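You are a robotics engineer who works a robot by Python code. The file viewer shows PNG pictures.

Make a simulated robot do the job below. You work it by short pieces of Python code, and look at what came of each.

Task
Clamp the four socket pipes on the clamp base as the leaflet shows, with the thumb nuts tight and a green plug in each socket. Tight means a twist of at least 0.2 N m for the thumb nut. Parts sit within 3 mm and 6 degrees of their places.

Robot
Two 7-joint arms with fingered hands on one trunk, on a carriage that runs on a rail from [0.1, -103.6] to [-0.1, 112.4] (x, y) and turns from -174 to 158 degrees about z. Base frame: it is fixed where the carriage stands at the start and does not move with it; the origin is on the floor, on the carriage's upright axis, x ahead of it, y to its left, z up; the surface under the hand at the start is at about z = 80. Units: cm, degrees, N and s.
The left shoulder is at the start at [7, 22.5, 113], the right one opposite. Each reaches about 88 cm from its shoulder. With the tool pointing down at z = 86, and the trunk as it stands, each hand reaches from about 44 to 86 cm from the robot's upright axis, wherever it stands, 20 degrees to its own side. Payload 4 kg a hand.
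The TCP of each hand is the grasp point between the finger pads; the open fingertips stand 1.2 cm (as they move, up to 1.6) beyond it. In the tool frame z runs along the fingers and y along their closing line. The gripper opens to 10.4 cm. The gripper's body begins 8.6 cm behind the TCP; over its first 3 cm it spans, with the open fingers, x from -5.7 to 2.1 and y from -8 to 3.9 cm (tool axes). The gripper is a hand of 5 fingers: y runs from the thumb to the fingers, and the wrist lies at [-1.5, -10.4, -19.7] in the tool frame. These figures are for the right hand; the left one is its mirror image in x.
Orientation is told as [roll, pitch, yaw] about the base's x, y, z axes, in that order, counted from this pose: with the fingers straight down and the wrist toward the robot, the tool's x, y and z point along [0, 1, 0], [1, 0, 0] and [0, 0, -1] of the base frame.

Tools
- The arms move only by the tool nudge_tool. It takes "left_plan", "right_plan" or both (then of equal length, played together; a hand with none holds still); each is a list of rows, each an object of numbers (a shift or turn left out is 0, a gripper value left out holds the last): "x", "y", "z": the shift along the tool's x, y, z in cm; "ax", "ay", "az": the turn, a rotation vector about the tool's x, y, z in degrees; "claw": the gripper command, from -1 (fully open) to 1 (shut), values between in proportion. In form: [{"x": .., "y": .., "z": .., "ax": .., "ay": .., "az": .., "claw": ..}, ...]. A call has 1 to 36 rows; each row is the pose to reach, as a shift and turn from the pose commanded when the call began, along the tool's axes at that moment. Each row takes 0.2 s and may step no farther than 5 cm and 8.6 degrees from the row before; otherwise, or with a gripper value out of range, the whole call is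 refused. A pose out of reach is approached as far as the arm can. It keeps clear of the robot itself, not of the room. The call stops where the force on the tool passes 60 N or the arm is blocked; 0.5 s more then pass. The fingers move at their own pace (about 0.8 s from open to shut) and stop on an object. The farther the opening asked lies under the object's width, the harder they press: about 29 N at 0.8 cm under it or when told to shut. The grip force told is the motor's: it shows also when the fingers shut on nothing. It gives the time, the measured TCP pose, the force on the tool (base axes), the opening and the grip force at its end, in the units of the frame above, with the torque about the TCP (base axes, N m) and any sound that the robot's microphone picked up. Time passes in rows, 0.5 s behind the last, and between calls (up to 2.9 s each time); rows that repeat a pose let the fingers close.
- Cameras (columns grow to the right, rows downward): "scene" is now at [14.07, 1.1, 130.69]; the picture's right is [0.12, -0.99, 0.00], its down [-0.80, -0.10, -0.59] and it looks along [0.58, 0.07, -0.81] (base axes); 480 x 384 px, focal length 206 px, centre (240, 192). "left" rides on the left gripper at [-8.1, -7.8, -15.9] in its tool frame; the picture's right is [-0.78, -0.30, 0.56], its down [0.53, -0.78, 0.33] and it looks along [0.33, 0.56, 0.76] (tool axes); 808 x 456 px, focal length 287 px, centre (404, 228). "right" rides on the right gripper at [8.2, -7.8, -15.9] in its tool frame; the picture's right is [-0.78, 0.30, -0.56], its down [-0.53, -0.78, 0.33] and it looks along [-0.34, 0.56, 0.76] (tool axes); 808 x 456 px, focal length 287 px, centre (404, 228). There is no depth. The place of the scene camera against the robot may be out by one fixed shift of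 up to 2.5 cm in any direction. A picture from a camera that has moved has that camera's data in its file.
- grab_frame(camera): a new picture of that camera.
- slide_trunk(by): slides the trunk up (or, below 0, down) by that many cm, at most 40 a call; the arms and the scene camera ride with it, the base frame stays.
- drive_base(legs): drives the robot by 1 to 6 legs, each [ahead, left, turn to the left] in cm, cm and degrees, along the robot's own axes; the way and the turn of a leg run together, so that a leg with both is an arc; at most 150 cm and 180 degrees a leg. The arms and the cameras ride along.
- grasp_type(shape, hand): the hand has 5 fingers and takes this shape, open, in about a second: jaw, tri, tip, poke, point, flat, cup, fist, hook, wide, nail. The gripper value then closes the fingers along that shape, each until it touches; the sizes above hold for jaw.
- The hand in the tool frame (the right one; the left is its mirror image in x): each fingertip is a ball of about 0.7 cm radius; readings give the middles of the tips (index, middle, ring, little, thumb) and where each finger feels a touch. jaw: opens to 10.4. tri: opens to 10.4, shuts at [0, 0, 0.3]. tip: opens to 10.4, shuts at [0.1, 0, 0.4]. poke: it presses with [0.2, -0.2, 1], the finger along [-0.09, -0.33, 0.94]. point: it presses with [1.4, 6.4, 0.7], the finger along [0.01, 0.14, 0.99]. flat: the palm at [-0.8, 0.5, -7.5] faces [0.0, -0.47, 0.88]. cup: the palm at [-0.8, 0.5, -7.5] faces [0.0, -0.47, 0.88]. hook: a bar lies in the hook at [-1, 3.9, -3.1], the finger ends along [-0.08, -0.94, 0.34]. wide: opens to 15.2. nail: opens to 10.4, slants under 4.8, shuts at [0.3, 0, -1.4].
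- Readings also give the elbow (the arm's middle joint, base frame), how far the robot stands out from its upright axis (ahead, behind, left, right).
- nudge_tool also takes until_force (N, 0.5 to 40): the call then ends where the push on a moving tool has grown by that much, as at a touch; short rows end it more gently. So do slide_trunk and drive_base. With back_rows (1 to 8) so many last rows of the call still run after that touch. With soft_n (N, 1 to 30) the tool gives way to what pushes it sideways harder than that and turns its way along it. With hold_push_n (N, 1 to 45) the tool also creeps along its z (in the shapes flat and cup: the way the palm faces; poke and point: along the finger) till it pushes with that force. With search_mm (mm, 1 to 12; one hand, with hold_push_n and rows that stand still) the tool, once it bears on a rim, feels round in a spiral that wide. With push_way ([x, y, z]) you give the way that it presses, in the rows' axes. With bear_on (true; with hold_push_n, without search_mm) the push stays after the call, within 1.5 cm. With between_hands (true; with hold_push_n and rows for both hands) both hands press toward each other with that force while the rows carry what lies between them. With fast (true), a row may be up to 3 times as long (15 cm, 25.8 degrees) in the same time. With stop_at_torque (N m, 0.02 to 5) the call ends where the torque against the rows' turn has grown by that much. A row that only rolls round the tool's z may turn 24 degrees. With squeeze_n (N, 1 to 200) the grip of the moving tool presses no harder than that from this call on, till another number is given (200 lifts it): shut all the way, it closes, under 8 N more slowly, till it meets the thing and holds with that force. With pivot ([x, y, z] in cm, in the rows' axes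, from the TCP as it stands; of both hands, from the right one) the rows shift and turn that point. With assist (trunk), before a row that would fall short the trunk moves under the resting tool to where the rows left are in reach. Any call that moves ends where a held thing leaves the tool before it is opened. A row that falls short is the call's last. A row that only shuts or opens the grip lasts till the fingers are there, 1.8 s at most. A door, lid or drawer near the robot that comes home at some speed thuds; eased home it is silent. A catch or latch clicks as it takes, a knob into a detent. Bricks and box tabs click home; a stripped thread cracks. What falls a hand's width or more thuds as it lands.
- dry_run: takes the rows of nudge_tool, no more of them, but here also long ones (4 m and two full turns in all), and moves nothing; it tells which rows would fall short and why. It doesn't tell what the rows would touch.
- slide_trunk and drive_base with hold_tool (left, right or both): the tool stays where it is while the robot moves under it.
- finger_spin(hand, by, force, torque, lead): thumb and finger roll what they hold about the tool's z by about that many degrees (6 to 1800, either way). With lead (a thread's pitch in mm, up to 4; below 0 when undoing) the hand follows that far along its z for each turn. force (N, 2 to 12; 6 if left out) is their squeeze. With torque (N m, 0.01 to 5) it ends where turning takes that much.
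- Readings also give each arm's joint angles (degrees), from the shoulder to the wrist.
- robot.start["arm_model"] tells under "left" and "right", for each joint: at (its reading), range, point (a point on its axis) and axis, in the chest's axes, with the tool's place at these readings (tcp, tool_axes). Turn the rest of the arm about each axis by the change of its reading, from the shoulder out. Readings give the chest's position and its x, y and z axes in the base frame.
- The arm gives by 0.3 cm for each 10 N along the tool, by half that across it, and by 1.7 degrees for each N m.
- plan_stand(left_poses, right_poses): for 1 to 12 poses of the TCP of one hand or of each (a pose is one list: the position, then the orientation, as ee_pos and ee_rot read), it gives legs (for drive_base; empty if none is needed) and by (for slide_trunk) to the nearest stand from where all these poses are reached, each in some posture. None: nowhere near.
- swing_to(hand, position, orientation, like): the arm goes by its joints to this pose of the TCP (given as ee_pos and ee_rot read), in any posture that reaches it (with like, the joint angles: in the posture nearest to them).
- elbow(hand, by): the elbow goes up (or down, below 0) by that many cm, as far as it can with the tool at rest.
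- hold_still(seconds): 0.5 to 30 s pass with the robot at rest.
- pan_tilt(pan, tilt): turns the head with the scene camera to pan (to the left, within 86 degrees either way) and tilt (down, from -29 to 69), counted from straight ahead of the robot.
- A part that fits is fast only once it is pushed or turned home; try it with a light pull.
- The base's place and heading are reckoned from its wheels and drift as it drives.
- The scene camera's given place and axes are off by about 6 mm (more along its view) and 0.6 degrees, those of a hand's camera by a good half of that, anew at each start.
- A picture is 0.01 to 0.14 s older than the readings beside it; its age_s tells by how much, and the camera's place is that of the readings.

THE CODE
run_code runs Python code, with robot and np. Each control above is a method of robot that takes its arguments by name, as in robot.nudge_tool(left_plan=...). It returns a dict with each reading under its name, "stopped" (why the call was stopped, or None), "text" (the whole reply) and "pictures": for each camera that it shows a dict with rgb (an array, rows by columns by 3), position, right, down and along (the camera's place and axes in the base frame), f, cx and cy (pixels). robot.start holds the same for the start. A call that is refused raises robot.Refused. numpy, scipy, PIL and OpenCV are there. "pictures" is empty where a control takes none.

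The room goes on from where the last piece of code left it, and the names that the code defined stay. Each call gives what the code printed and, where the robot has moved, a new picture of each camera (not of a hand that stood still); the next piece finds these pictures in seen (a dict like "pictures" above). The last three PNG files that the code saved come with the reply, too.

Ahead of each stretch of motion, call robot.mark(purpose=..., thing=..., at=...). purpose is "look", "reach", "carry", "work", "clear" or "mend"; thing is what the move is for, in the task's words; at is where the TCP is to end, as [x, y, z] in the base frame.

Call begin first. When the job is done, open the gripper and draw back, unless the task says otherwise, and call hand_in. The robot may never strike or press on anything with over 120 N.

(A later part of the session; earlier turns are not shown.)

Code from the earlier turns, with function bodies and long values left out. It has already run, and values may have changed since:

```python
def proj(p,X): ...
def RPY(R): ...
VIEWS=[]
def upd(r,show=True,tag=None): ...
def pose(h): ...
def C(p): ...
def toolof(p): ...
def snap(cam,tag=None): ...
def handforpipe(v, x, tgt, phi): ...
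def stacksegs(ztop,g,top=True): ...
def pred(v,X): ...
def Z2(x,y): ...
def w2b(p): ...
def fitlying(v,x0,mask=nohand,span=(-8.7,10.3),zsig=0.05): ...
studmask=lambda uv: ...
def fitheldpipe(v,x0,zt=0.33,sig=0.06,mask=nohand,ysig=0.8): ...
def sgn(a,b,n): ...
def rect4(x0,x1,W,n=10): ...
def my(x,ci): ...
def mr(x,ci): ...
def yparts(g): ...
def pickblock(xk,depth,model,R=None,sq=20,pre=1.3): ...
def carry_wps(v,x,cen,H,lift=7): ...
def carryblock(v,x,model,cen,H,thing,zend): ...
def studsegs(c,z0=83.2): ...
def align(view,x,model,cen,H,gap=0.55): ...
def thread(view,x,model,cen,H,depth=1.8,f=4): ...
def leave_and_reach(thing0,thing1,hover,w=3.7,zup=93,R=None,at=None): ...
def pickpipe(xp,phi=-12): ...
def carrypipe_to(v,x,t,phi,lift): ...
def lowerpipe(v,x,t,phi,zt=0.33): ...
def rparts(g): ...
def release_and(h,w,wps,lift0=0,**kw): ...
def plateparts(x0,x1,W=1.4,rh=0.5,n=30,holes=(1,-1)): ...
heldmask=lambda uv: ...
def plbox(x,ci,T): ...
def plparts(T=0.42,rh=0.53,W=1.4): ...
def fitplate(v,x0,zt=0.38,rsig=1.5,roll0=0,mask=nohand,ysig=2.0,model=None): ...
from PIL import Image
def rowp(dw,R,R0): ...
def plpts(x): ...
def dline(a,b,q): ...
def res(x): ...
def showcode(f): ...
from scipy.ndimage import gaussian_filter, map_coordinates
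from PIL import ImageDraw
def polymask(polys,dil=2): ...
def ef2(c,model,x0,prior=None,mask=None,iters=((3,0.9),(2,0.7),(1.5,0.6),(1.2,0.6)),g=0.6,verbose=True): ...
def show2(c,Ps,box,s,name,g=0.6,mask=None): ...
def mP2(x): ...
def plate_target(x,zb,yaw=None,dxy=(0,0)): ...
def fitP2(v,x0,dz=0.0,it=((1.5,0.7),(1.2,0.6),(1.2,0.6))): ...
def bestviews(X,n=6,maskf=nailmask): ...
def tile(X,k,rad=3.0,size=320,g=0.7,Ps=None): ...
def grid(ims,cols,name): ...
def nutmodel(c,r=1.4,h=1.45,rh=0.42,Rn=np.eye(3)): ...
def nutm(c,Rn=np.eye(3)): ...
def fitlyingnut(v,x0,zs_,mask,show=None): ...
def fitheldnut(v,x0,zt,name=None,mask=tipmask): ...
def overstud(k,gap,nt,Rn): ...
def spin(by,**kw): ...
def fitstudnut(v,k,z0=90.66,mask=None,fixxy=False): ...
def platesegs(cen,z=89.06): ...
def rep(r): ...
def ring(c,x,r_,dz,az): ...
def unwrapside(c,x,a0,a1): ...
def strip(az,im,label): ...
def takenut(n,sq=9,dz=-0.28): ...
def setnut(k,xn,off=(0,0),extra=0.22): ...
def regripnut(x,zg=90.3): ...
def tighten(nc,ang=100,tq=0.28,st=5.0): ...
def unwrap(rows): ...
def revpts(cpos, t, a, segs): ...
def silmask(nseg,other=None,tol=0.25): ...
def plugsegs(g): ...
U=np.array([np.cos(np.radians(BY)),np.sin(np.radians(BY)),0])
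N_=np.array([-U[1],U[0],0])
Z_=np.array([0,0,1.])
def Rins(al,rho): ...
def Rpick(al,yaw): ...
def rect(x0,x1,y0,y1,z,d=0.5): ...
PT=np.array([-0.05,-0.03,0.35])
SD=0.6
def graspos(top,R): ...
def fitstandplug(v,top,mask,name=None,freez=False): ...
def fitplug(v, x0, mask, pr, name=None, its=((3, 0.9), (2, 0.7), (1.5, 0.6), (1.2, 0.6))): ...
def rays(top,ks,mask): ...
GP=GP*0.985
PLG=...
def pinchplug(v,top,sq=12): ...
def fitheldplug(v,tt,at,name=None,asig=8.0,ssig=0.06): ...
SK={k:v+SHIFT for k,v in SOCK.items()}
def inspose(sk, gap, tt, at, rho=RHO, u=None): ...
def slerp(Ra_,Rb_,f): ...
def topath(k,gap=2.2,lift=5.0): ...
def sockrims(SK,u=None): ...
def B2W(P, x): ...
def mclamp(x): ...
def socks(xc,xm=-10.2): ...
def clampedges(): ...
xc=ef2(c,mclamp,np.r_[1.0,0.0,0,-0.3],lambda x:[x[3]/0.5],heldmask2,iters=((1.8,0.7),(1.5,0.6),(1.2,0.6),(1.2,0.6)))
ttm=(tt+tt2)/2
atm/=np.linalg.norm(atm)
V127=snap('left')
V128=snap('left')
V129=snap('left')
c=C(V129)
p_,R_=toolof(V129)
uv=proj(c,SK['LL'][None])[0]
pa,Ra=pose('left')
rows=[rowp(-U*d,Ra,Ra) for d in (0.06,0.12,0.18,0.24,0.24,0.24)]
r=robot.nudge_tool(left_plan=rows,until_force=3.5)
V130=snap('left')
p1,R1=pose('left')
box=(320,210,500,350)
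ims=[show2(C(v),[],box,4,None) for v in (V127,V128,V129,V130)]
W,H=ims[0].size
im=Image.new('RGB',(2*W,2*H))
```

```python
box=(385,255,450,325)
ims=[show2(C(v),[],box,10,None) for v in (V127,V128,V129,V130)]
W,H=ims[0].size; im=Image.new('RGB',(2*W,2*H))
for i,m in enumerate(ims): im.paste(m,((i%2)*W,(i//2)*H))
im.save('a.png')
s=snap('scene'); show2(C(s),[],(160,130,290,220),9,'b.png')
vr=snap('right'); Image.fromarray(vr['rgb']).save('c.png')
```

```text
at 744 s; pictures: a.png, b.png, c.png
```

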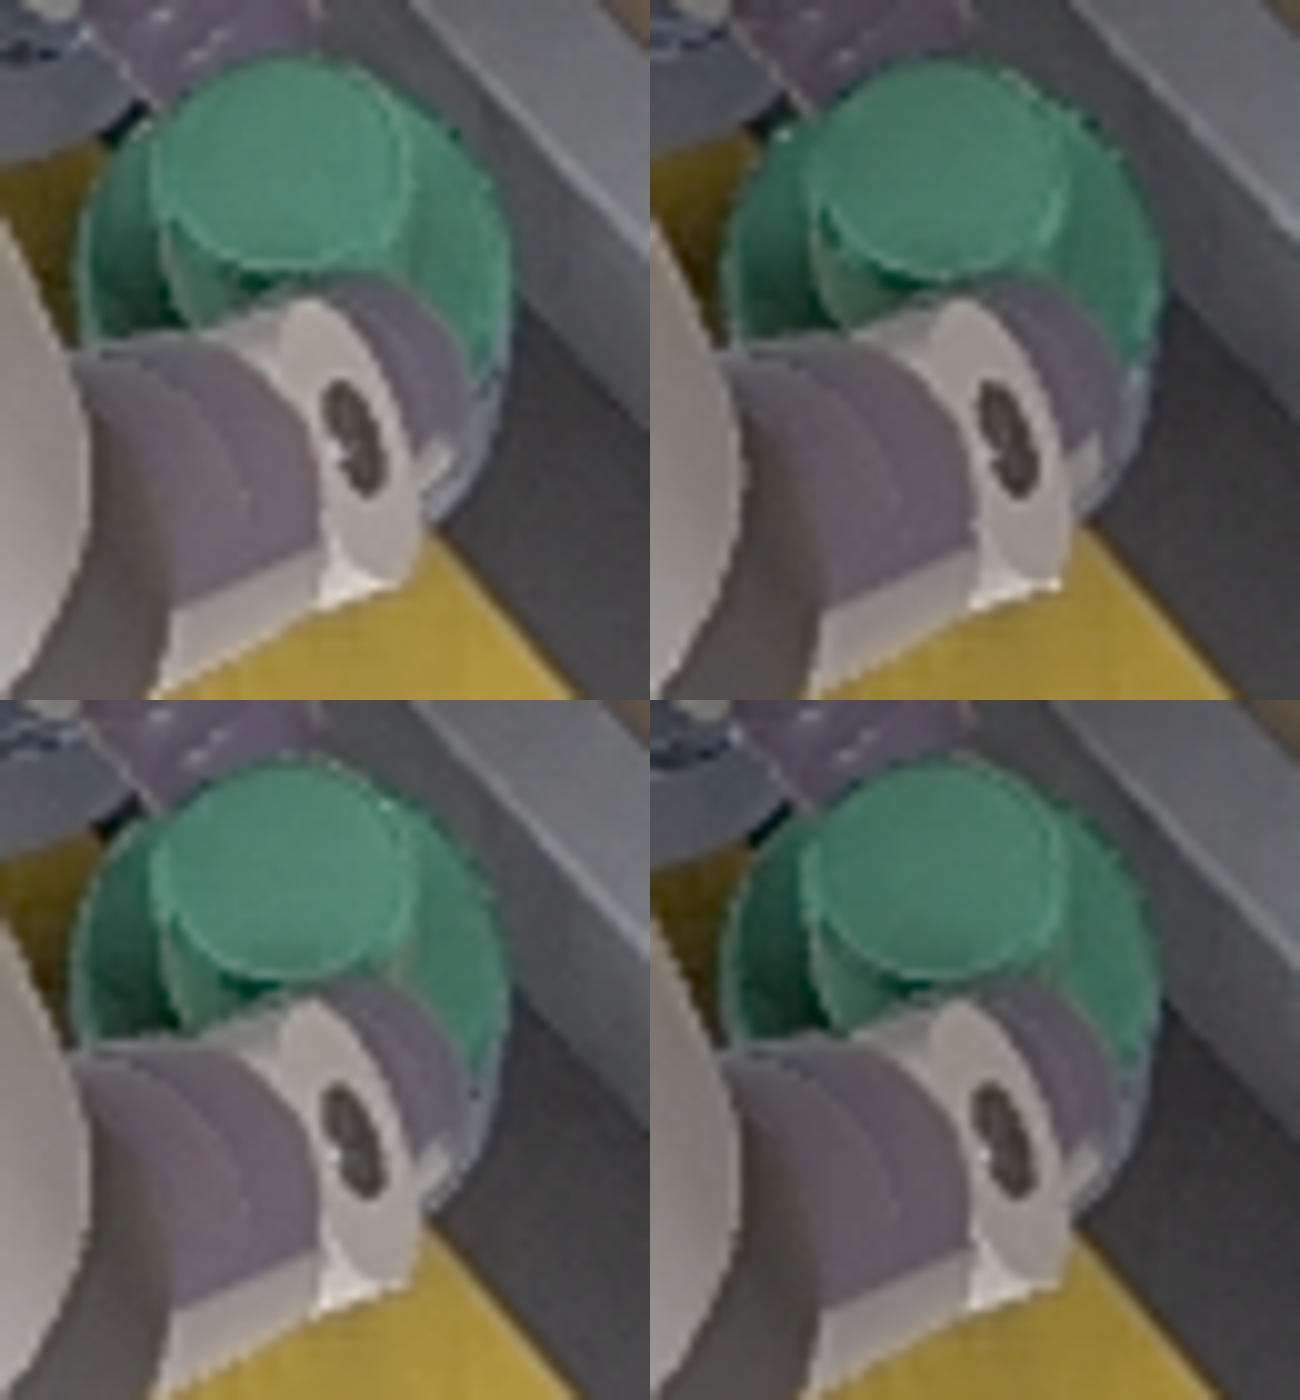

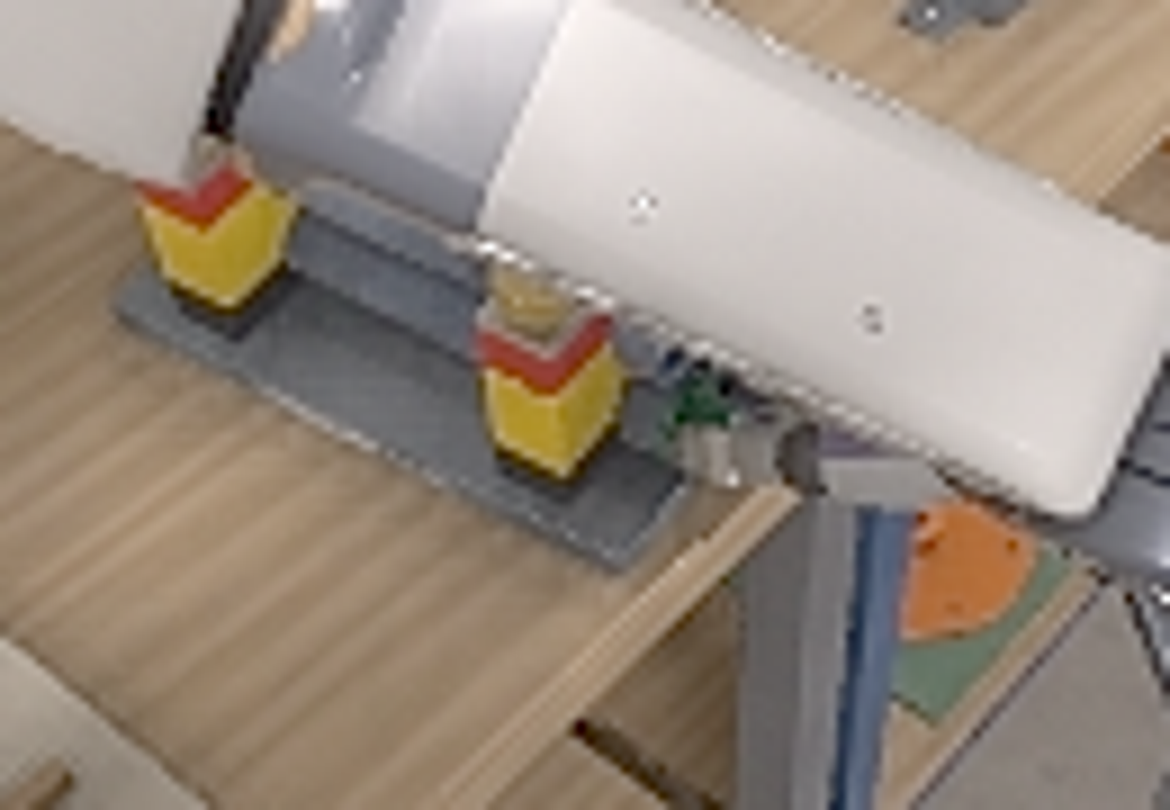

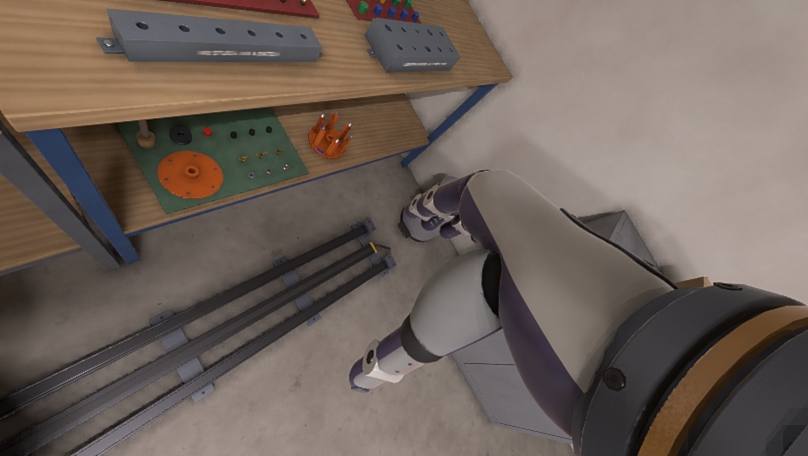

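```python
def edgepos(v,p,n,rg=3.0,w=1.5,sg=0.6):
    img=gaussian_filter((v['rgb']/255.)**0.6,(sg,sg,0)); n=np.array(n,float); n/=np.linalg.norm(n); t=np.array([-n[1],n[0]])
    ss=np.arange(-rg-0.5,rg+0.51,0.05); prof=0
    for o in np.linspace(-w,w,5):
        Q=np.array(p)+ss[:,None]*n+o*t
        prof=prof+np.stack([map_coordinates(img[...,k],[Q[:,1],Q[:,0]],order=3,mode='nearest') for k in range(3)],-1)/5
    gr=np.linalg.norm(prof[20:]-prof[:-20],axis=-1); return ss[10:-10][np.argmax(gr)]
z2=lambda X,Y:(385+X/10-0.5,255+Y/10-0.5)
E={'collar lowR':(z2(462,490),(0.75,0.66)),'collar R':(z2(493,430),(0.94,0.33)),'flange R':(z2(512,270),(1,0)),'flange upR':(z2(460,140),(0.72,-0.7)),'knob top':(z2(280,55),(0,-1)),'knob low':(z2(280,272),(0,1)),'yellow edge':(z2(520,635),(0.75,-0.66)),'base edge':(z2(560,160),(0.72,-0.7)),'LR collar low':(z2(50,160),(0.25,0.97)),'thumb':(z2(240,635),(0.45,0.9))}
for k,(p,n) in E.items(): print(k.ljust(14),[round(edgepos(v,p,n,2.5),2) for v in (V127,V128,V129,V130)])
xs=[]
for v in (V127,V128,V129,V130):
    p_,R_=toolof(v); print(np.round(p_,2),np.round(RPY(R_),1))
print(len(VIEWS))
for i,v in enumerate(VIEWS):
    if i%6==0: print(i,v['cam'],np.round(v['position'],0),end='; ')
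```

```text
collar lowR    [np.float64(0.3), np.float64(-0.1), np.float64(-0.65), np.float64(-0.65)]
collar R       [np.float64(0.1), np.float64(-0.15), np.float64(-0.55), np.float64(-0.6)]
flange R       [np.float64(-0.15), np.float64(-0.25), np.float64(-0.65), np.float64(-0.5)]
flange upR     [np.float64(-0.8), np.float64(-0.85), np.float64(-1.35), np.float64(-1.05)]
knob top       [np.float64(-0.65), np.float64(-0.85), np.float64(-1.6), np.float64(-1.4)]
knob low       [np.float64(-0.1), np.float64(0.7), np.float64(0.75), np.float64(0.75)]
yellow edge    [np.float64(0.05), np.float64(0.65), np.float64(0.1), np.float64(-0.6)]
base edge      [np.float64(-0.7), np.float64(0.65), np.float64(-0.45), np.float64(-1.45)]
LR collar low  [np.float64(-0.45), np.float64(-1.45), np.float64(-1.25), np.float64(-0.25)]
thumb          [np.float64(1.9), np.float64(2.35), np.float64(2.25), np.float64(2.0)]
[ 33.5  -23.39  83.37] [ 57.2  20.1 -81.1]
[ 33.92 -23.39  83.51] [ 56.8  20.2 -81.9]
[ 33.66 -23.57  83.49] [ 57.5  20.1 -81. ]
[ 33.46 -23.5   83.56] [ 57.5  20.  -81.2]
166
0 left [ 44.  15. 123.]; 6 left [ 54. -11. 111.]; 12 left [ 46. -36. 105.]; 18 left [45. 55. 94.]; 24 left [ 32. -36. 107.]; 30 left [ 36. -19. 101.]; 36 left [ 36. -11.  97.]; 42 left [ 45. -32. 106.]; 48 left [ 31. -34. 109.]; 54 left [ 36. -19. 106.]; 60 left [ 35. -11. 100.]; 66 left [ 46. -32. 108.]; 72 left [ 31. -34. 108.]; 78 left [43.  9. 99.]; 84 left [ 45. -30. 110.]; 90 left [38.  1. 97.]; 96 left [37. -3. 97.]; 102 left [ 52. -18. 104.]; 108 left [ 45. -27. 107.]; 114 left [ 48.  -7. 106.]; 120 left [ 46. -37. 106.]; 126 left [ 31. -38. 109.]; 132 scene [ 13.  -4. 131.]; 138 left [ 30. -28. 106.]; 144 left [ 36.  -9. 106.]; 150 left [ 49.  -7. 106.]; 156 left [ 12. -20.  88.]; 162 left [ 15. -20.  88.];
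at 744 s; pictures: none, as the robot has not moved
```

```python
for i,v in enumerate(VIEWS): print(i,v['cam'][0],np.round(v['position']).astype(int).tolist(),end='; ')
def sheet(idx,name,w=404):
    ims=[Image.fromarray((255*(VIEWS[i]['rgb']/255.)**0.7).astype(np.uint8)) for i in idx]
    n=4; H=228; im=Image.new('RGB',(n*w,((len(ims)+n-1)//n)*H))
    for j,m in enumerate(ims):
        m=m.resize((w,H)); ImageDraw.Draw(m).text((3,3),str(idx[j]),fill=(255,255,0)); im.paste(m,((j%n)*w,(j//n)*H))
    im.save(name)
sheet(list(range(0,48,2)),'a.png'); sheet(list(range(48,96,2)),'b.png'); sheet(list(range(108,156,2)),'c.png')
```

```text
0 l [44, 15, 123]; 1 r [48, -21, 126]; 2 s [14, 1, 131]; 3 l [39, 36, 103]; 4 l [39, 38, 96]; 5 l [40, 38, 96]; 6 l [54, -11, 111]; 7 r [48, -33, 126]; 8 l [45, -31, 111]; 9 r [32, -49, 126]; 10 s [13, -4, 130]; 11 l [45, -31, 111]; 12 l [46, -36, 105]; 13 l [46, -36, 102]; 14 l [47, -36, 97]; 15 l [46, -36, 96]; 16 l [46, -36, 106]; 17 l [45, 56, 99]; 18 l [45, 55, 94]; 19 l [44, 55, 94]; 20 l [32, -35, 109]; 21 l [32, -36, 107]; 22 l [32, -36, 104]; 23 l [32, -36, 97]; 24 l [32, -36, 107]; 25 l [47, 19, 104]; 26 l [47, 19, 100]; 27 l [46, 19, 99]; 28 l [45, 19, 98]; 29 l [36, -19, 110]; 30 l [36, -19, 101]; 31 l [36, -19, 100]; 32 l [36, -19, 108]; 33 l [48, 19, 101]; 34 l [49, 19, 98]; 35 l [35, -11, 99]; 36 l [36, -11, 97]; 37 l [36, -10, 107]; 38 l [36, 30, 103]; 39 l [36, 29, 100]; 40 l [45, -32, 110]; 41 l [46, -32, 109]; 42 l [45, -32, 106]; 43 l [46, -32, 102]; 44 l [46, -32, 109]; 45 l [36, 35, 103]; 46 l [36, 35, 100]; 47 l [31, -34, 110]; 48 l [31, -34, 109]; 49 l [32, -34, 106]; 50 l [32, -34, 102]; 51 l [31, -34, 109]; 52 l [53, 19, 101]; 53 l [54, 19, 97]; 54 l [36, -19, 106]; 55 l [36, -19, 103]; 56 l [36, -19, 109]; 57 l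 [59, 19, 102]; 58 l [60, 19, 98]; 59 l [35, -11, 102]; 60 l [35, -11, 100]; 61 l [35, -11, 100]; 62 l [35, -10, 107]; 63 l [36, 19, 101]; 64 l [36, 18, 98]; 65 l [45, -32, 108]; 66 l [46, -32, 108]; 67 l [46, -32, 105]; 68 l [46, -32, 109]; 69 l [36, 24, 101]; 70 s [13, -4, 131]; 71 l [36, 24, 98]; 72 l [31, -34, 108]; 73 l [32, -35, 107]; 74 l [31, -34, 105]; 75 l [31, -34, 109]; 76 l [39, 9, 103]; 77 l [43, 9, 100]; 78 l [43, 9, 99]; 79 l [43, 9, 99]; 80 l [46, -31, 108]; 81 l [45, -31, 107]; 82 l [45, -31, 105]; 83 l [45, -30, 110]; 84 l [45, -30, 110]; 85 s [13, -4, 132]; 86 l [38, -1, 101]; 87 s [13, -4, 131]; 88 l [38, 0, 98]; 89 l [38, 1, 97]; 90 l [38, 1, 97]; 91 l [38, 1, 97]; 92 l [38, 0, 97]; 93 l [36, -5, 97]; 94 l [36, -3, 96]; 95 l [37, -3, 95]; 96 l [37, -3, 97]; 97 l [37, -3, 100]; 98 l [31, -28, 108]; 99 s [13, -4, 131]; 100 l [31, -28, 108]; 101 l [31, -29, 106]; 102 l [52, -18, 104]; 103 s [13, -4, 131]; 104 l [52, -18, 100]; 105 l [52, -19, 97]; 106 l [45, -27, 109]; 107 l [45, -27, 107]; 108 l [45, -27, 107]; 109 l [45, -27, 107]; 110 l [41, -13, 107]; 111 l [41, -13, 108]; 112 l [41, -13, 106]; 113 l [44, -9, 106]; 114 l [48, -7, 106]; 115 l [54, -7, 106]; 116 l [50, -15, 100]; 117 l [50, -14, 97]; 118 l [46, -37, 109]; 119 l [46, -37, 107]; 120 l [46, -37, 106]; 121 l [46, -37, 106]; 122 l [46, -37, 106]; 123 l [41, -26, 106]; 124 l [59, 1, 100]; 125 l [59, 1, 98]; 126 l [31, -38, 109]; 127 l [31, -37, 107]; 128 l [31, -38, 106]; 129 l [31, -38, 106]; 130 l [31, -38, 106]; 131 l [32, -20, 106]; 132 s [13, -4, 131]; 133 l [84, 23, 100]; 134 l [85, 25, 97]; 135 l [85, 25, 97]; 136 l [30, -28, 109]; 137 l [30, -28, 107]; 138 l [30, -28, 106]; 139 l [27, -22, 106]; 140 l [26, -23, 106]; 141 l [36, -8, 107]; 142 l [36, -8, 107]; 143 s [13, -4, 131]; 144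 l [36, -9, 106]; 145 l [36, -9, 106]; 146 l [42, -9, 106]; 147 l [45, -9, 108]; 148 l [45, -9, 106]; 149 l [45, -9, 106]; 150 l [49, -7, 106]; 151 l [57, 20, 111]; 152 s [8, 7, 131]; 153 l [57, 19, 104]; 154 l [57, 20, 102]; 155 l [57, 19, 102]; 156 l [12, -20, 88]; 157 s [8, 7, 131]; 158 l [12, -20, 88]; 159 s [8, 7, 131]; 160 l [15, -20, 88]; 161 l [15, -19, 88]; 162 l [15, -20, 88]; 163 l [15, -20, 88]; 164 s [8, 7, 131]; 165 r [-2, -40, 126];
at 744 s; pictures: a.png, b.png, c.png
```

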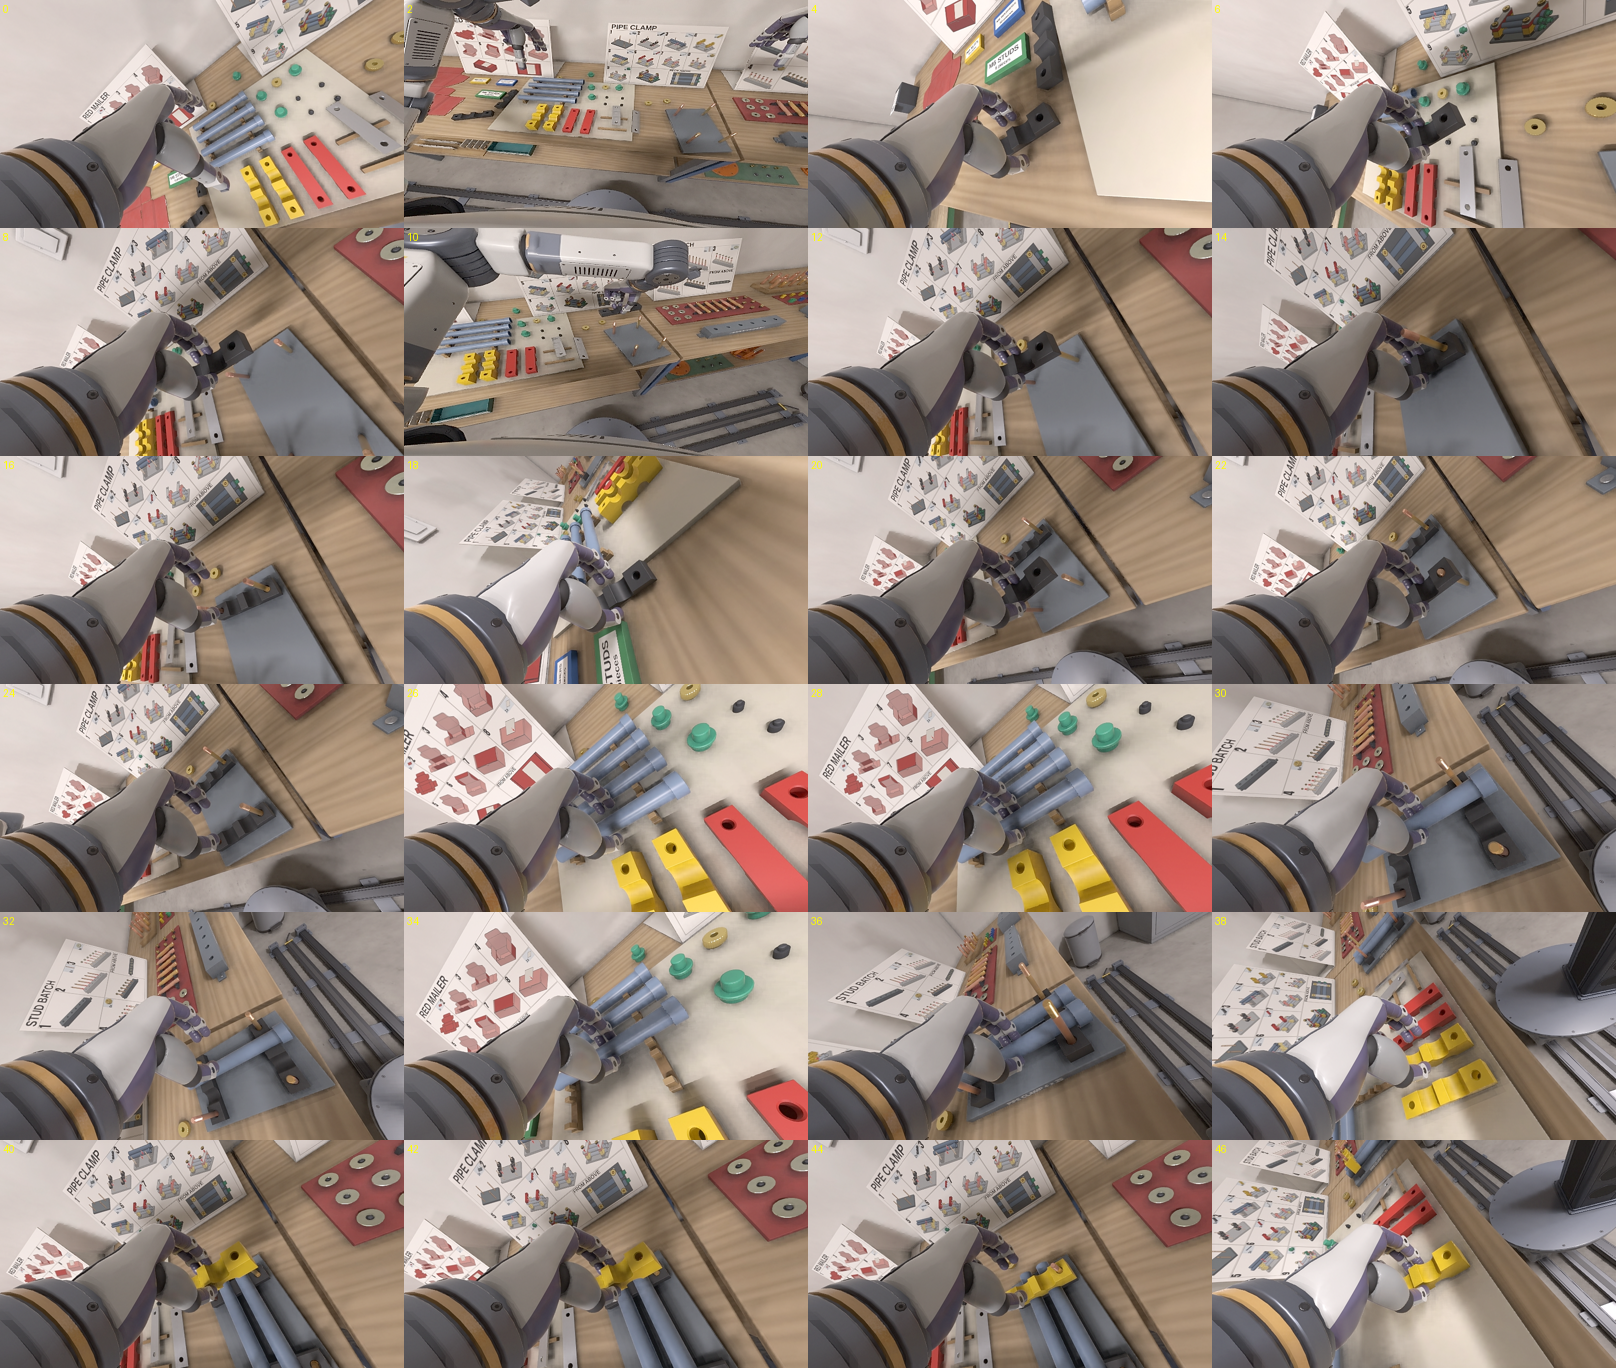

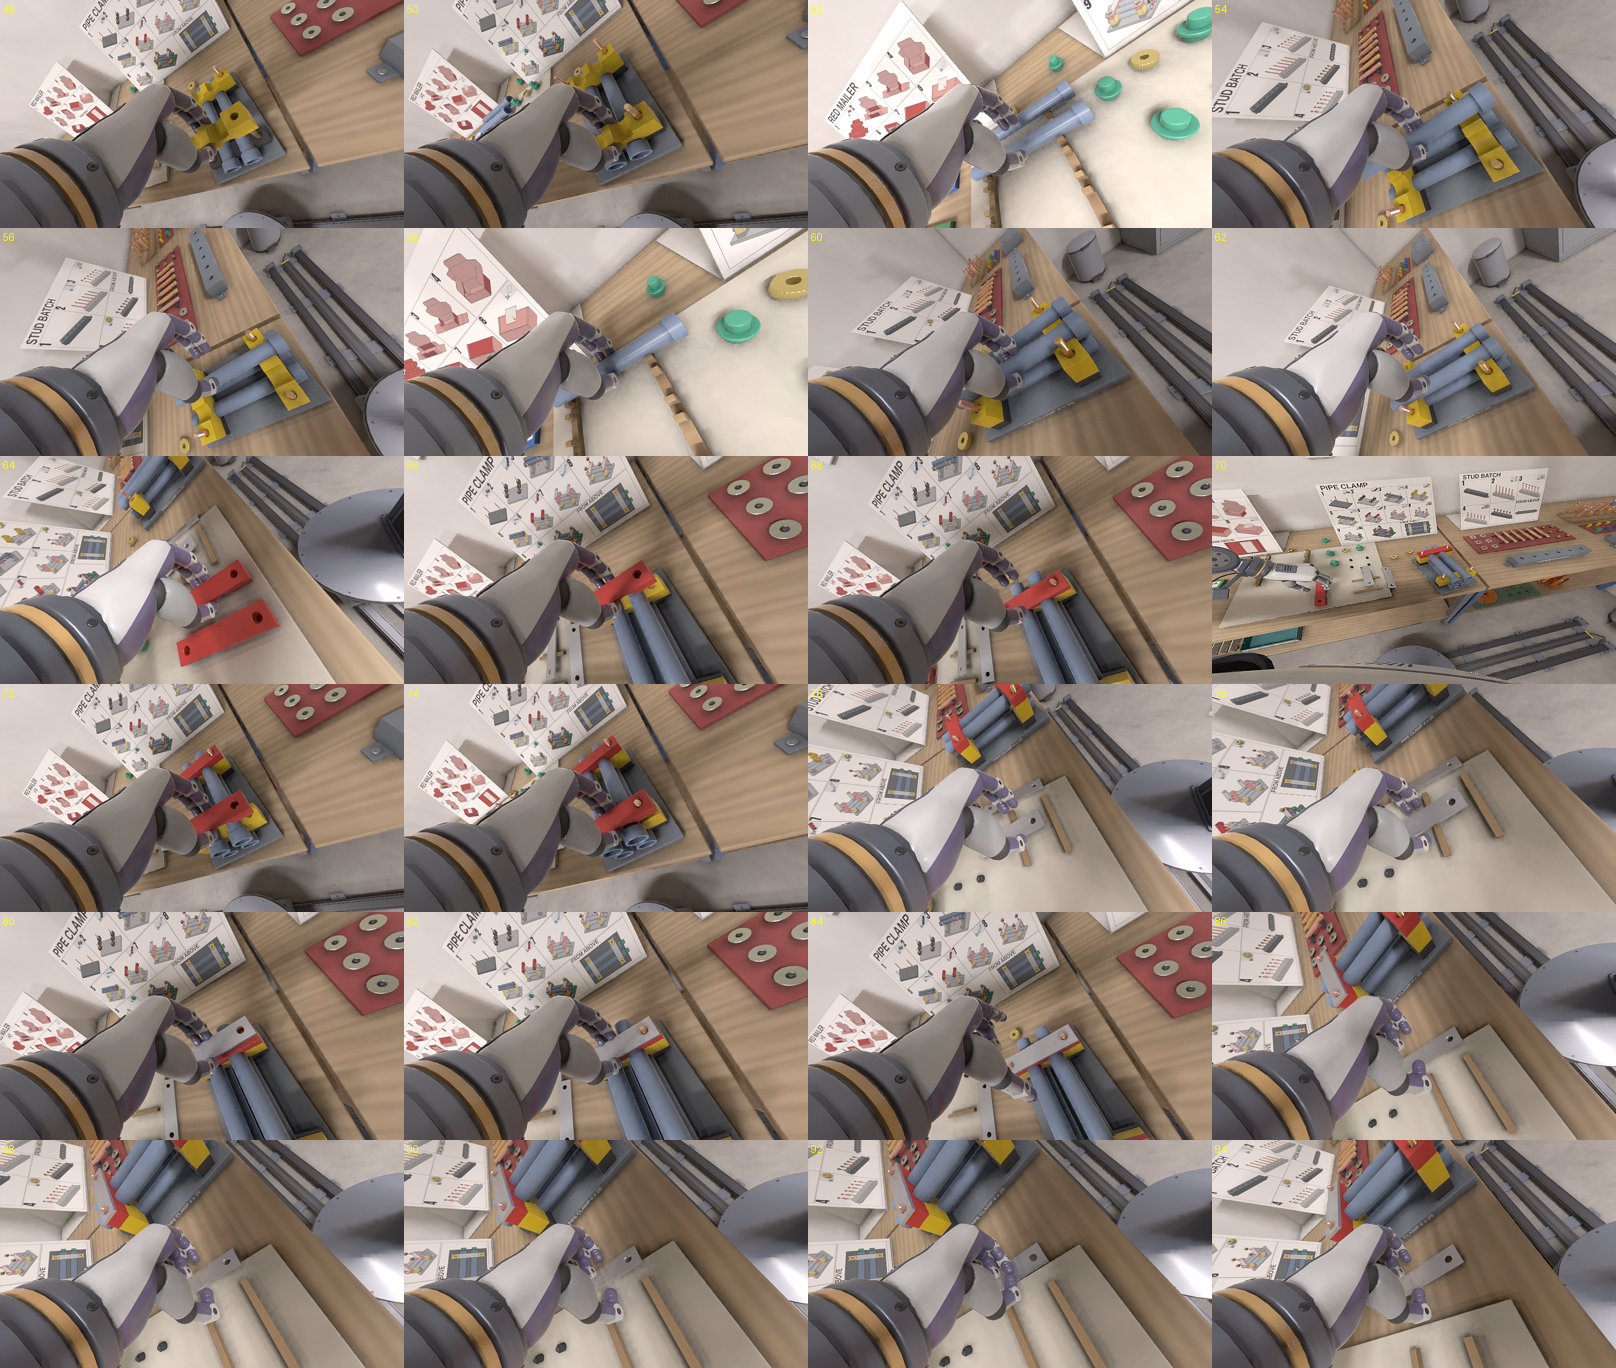

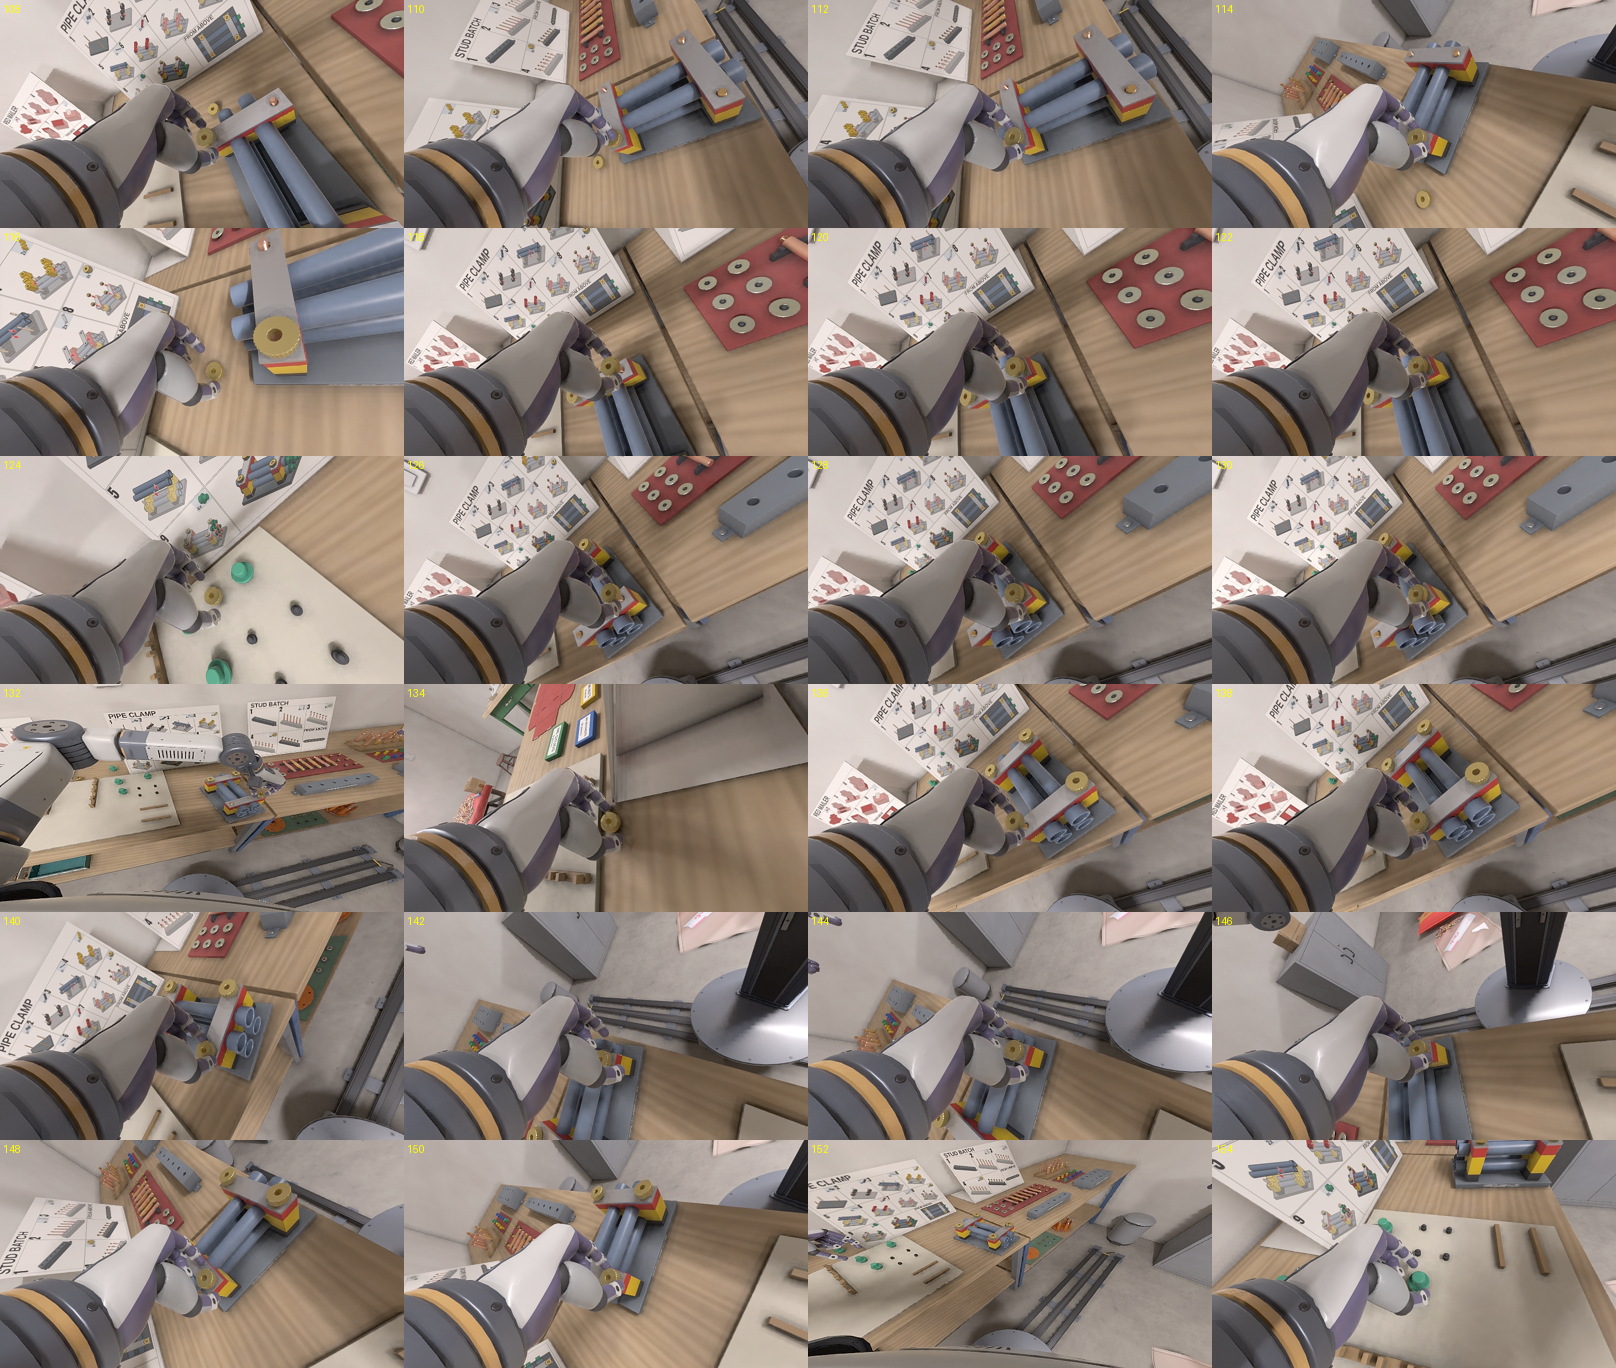

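```python
def crop(i,box,s,g=0.6): return show2(C(VIEWS[i]),[],box,s,None,g=g)
a=crop(154,(470,0,730,110),5.5); b=crop(153,(440,40,700,150),5.5)
im=Image.new('RGB',(a.size[0],a.size[1]*2)); im.paste(a,(0,0)); im.paste(b,(0,a.size[1])); im.save('a.png')
crop(112,(500,30,740,230),5).save('b.png')
crop(78,(0,90,260,330),4.5).save('c.png')
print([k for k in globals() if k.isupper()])
```

```text
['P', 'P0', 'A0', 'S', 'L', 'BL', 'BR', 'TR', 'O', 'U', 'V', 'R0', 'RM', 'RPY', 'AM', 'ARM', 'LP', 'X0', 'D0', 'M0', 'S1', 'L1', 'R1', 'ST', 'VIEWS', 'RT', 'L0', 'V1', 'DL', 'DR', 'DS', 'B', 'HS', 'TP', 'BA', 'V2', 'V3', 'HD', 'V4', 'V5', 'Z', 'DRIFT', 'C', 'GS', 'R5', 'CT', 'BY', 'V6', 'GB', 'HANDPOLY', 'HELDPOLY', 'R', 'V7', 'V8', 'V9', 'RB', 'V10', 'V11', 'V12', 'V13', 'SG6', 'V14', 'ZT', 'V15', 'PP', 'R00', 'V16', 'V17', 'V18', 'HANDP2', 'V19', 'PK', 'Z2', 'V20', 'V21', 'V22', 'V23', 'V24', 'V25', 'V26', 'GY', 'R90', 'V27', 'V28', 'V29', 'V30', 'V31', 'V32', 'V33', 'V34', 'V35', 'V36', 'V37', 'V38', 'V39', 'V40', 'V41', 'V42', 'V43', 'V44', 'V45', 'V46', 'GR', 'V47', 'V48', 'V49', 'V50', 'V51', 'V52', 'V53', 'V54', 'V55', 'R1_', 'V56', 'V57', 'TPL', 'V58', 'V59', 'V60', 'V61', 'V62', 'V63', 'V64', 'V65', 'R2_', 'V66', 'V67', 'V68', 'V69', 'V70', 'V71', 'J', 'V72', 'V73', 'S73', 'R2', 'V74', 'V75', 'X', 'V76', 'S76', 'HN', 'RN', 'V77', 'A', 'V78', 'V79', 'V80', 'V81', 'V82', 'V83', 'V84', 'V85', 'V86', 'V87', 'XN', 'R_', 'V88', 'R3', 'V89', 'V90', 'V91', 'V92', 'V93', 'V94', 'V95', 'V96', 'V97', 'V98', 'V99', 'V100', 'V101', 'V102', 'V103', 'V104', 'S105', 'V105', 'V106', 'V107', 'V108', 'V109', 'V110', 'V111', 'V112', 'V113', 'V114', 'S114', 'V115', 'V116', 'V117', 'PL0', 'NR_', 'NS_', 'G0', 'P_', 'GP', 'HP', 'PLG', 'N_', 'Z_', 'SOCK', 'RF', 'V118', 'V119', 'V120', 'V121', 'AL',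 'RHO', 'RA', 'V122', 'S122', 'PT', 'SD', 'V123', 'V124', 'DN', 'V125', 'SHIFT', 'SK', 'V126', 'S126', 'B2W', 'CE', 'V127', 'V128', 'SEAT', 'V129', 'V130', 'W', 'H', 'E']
at 744 s; pictures: a.png, b.png, c.png
```

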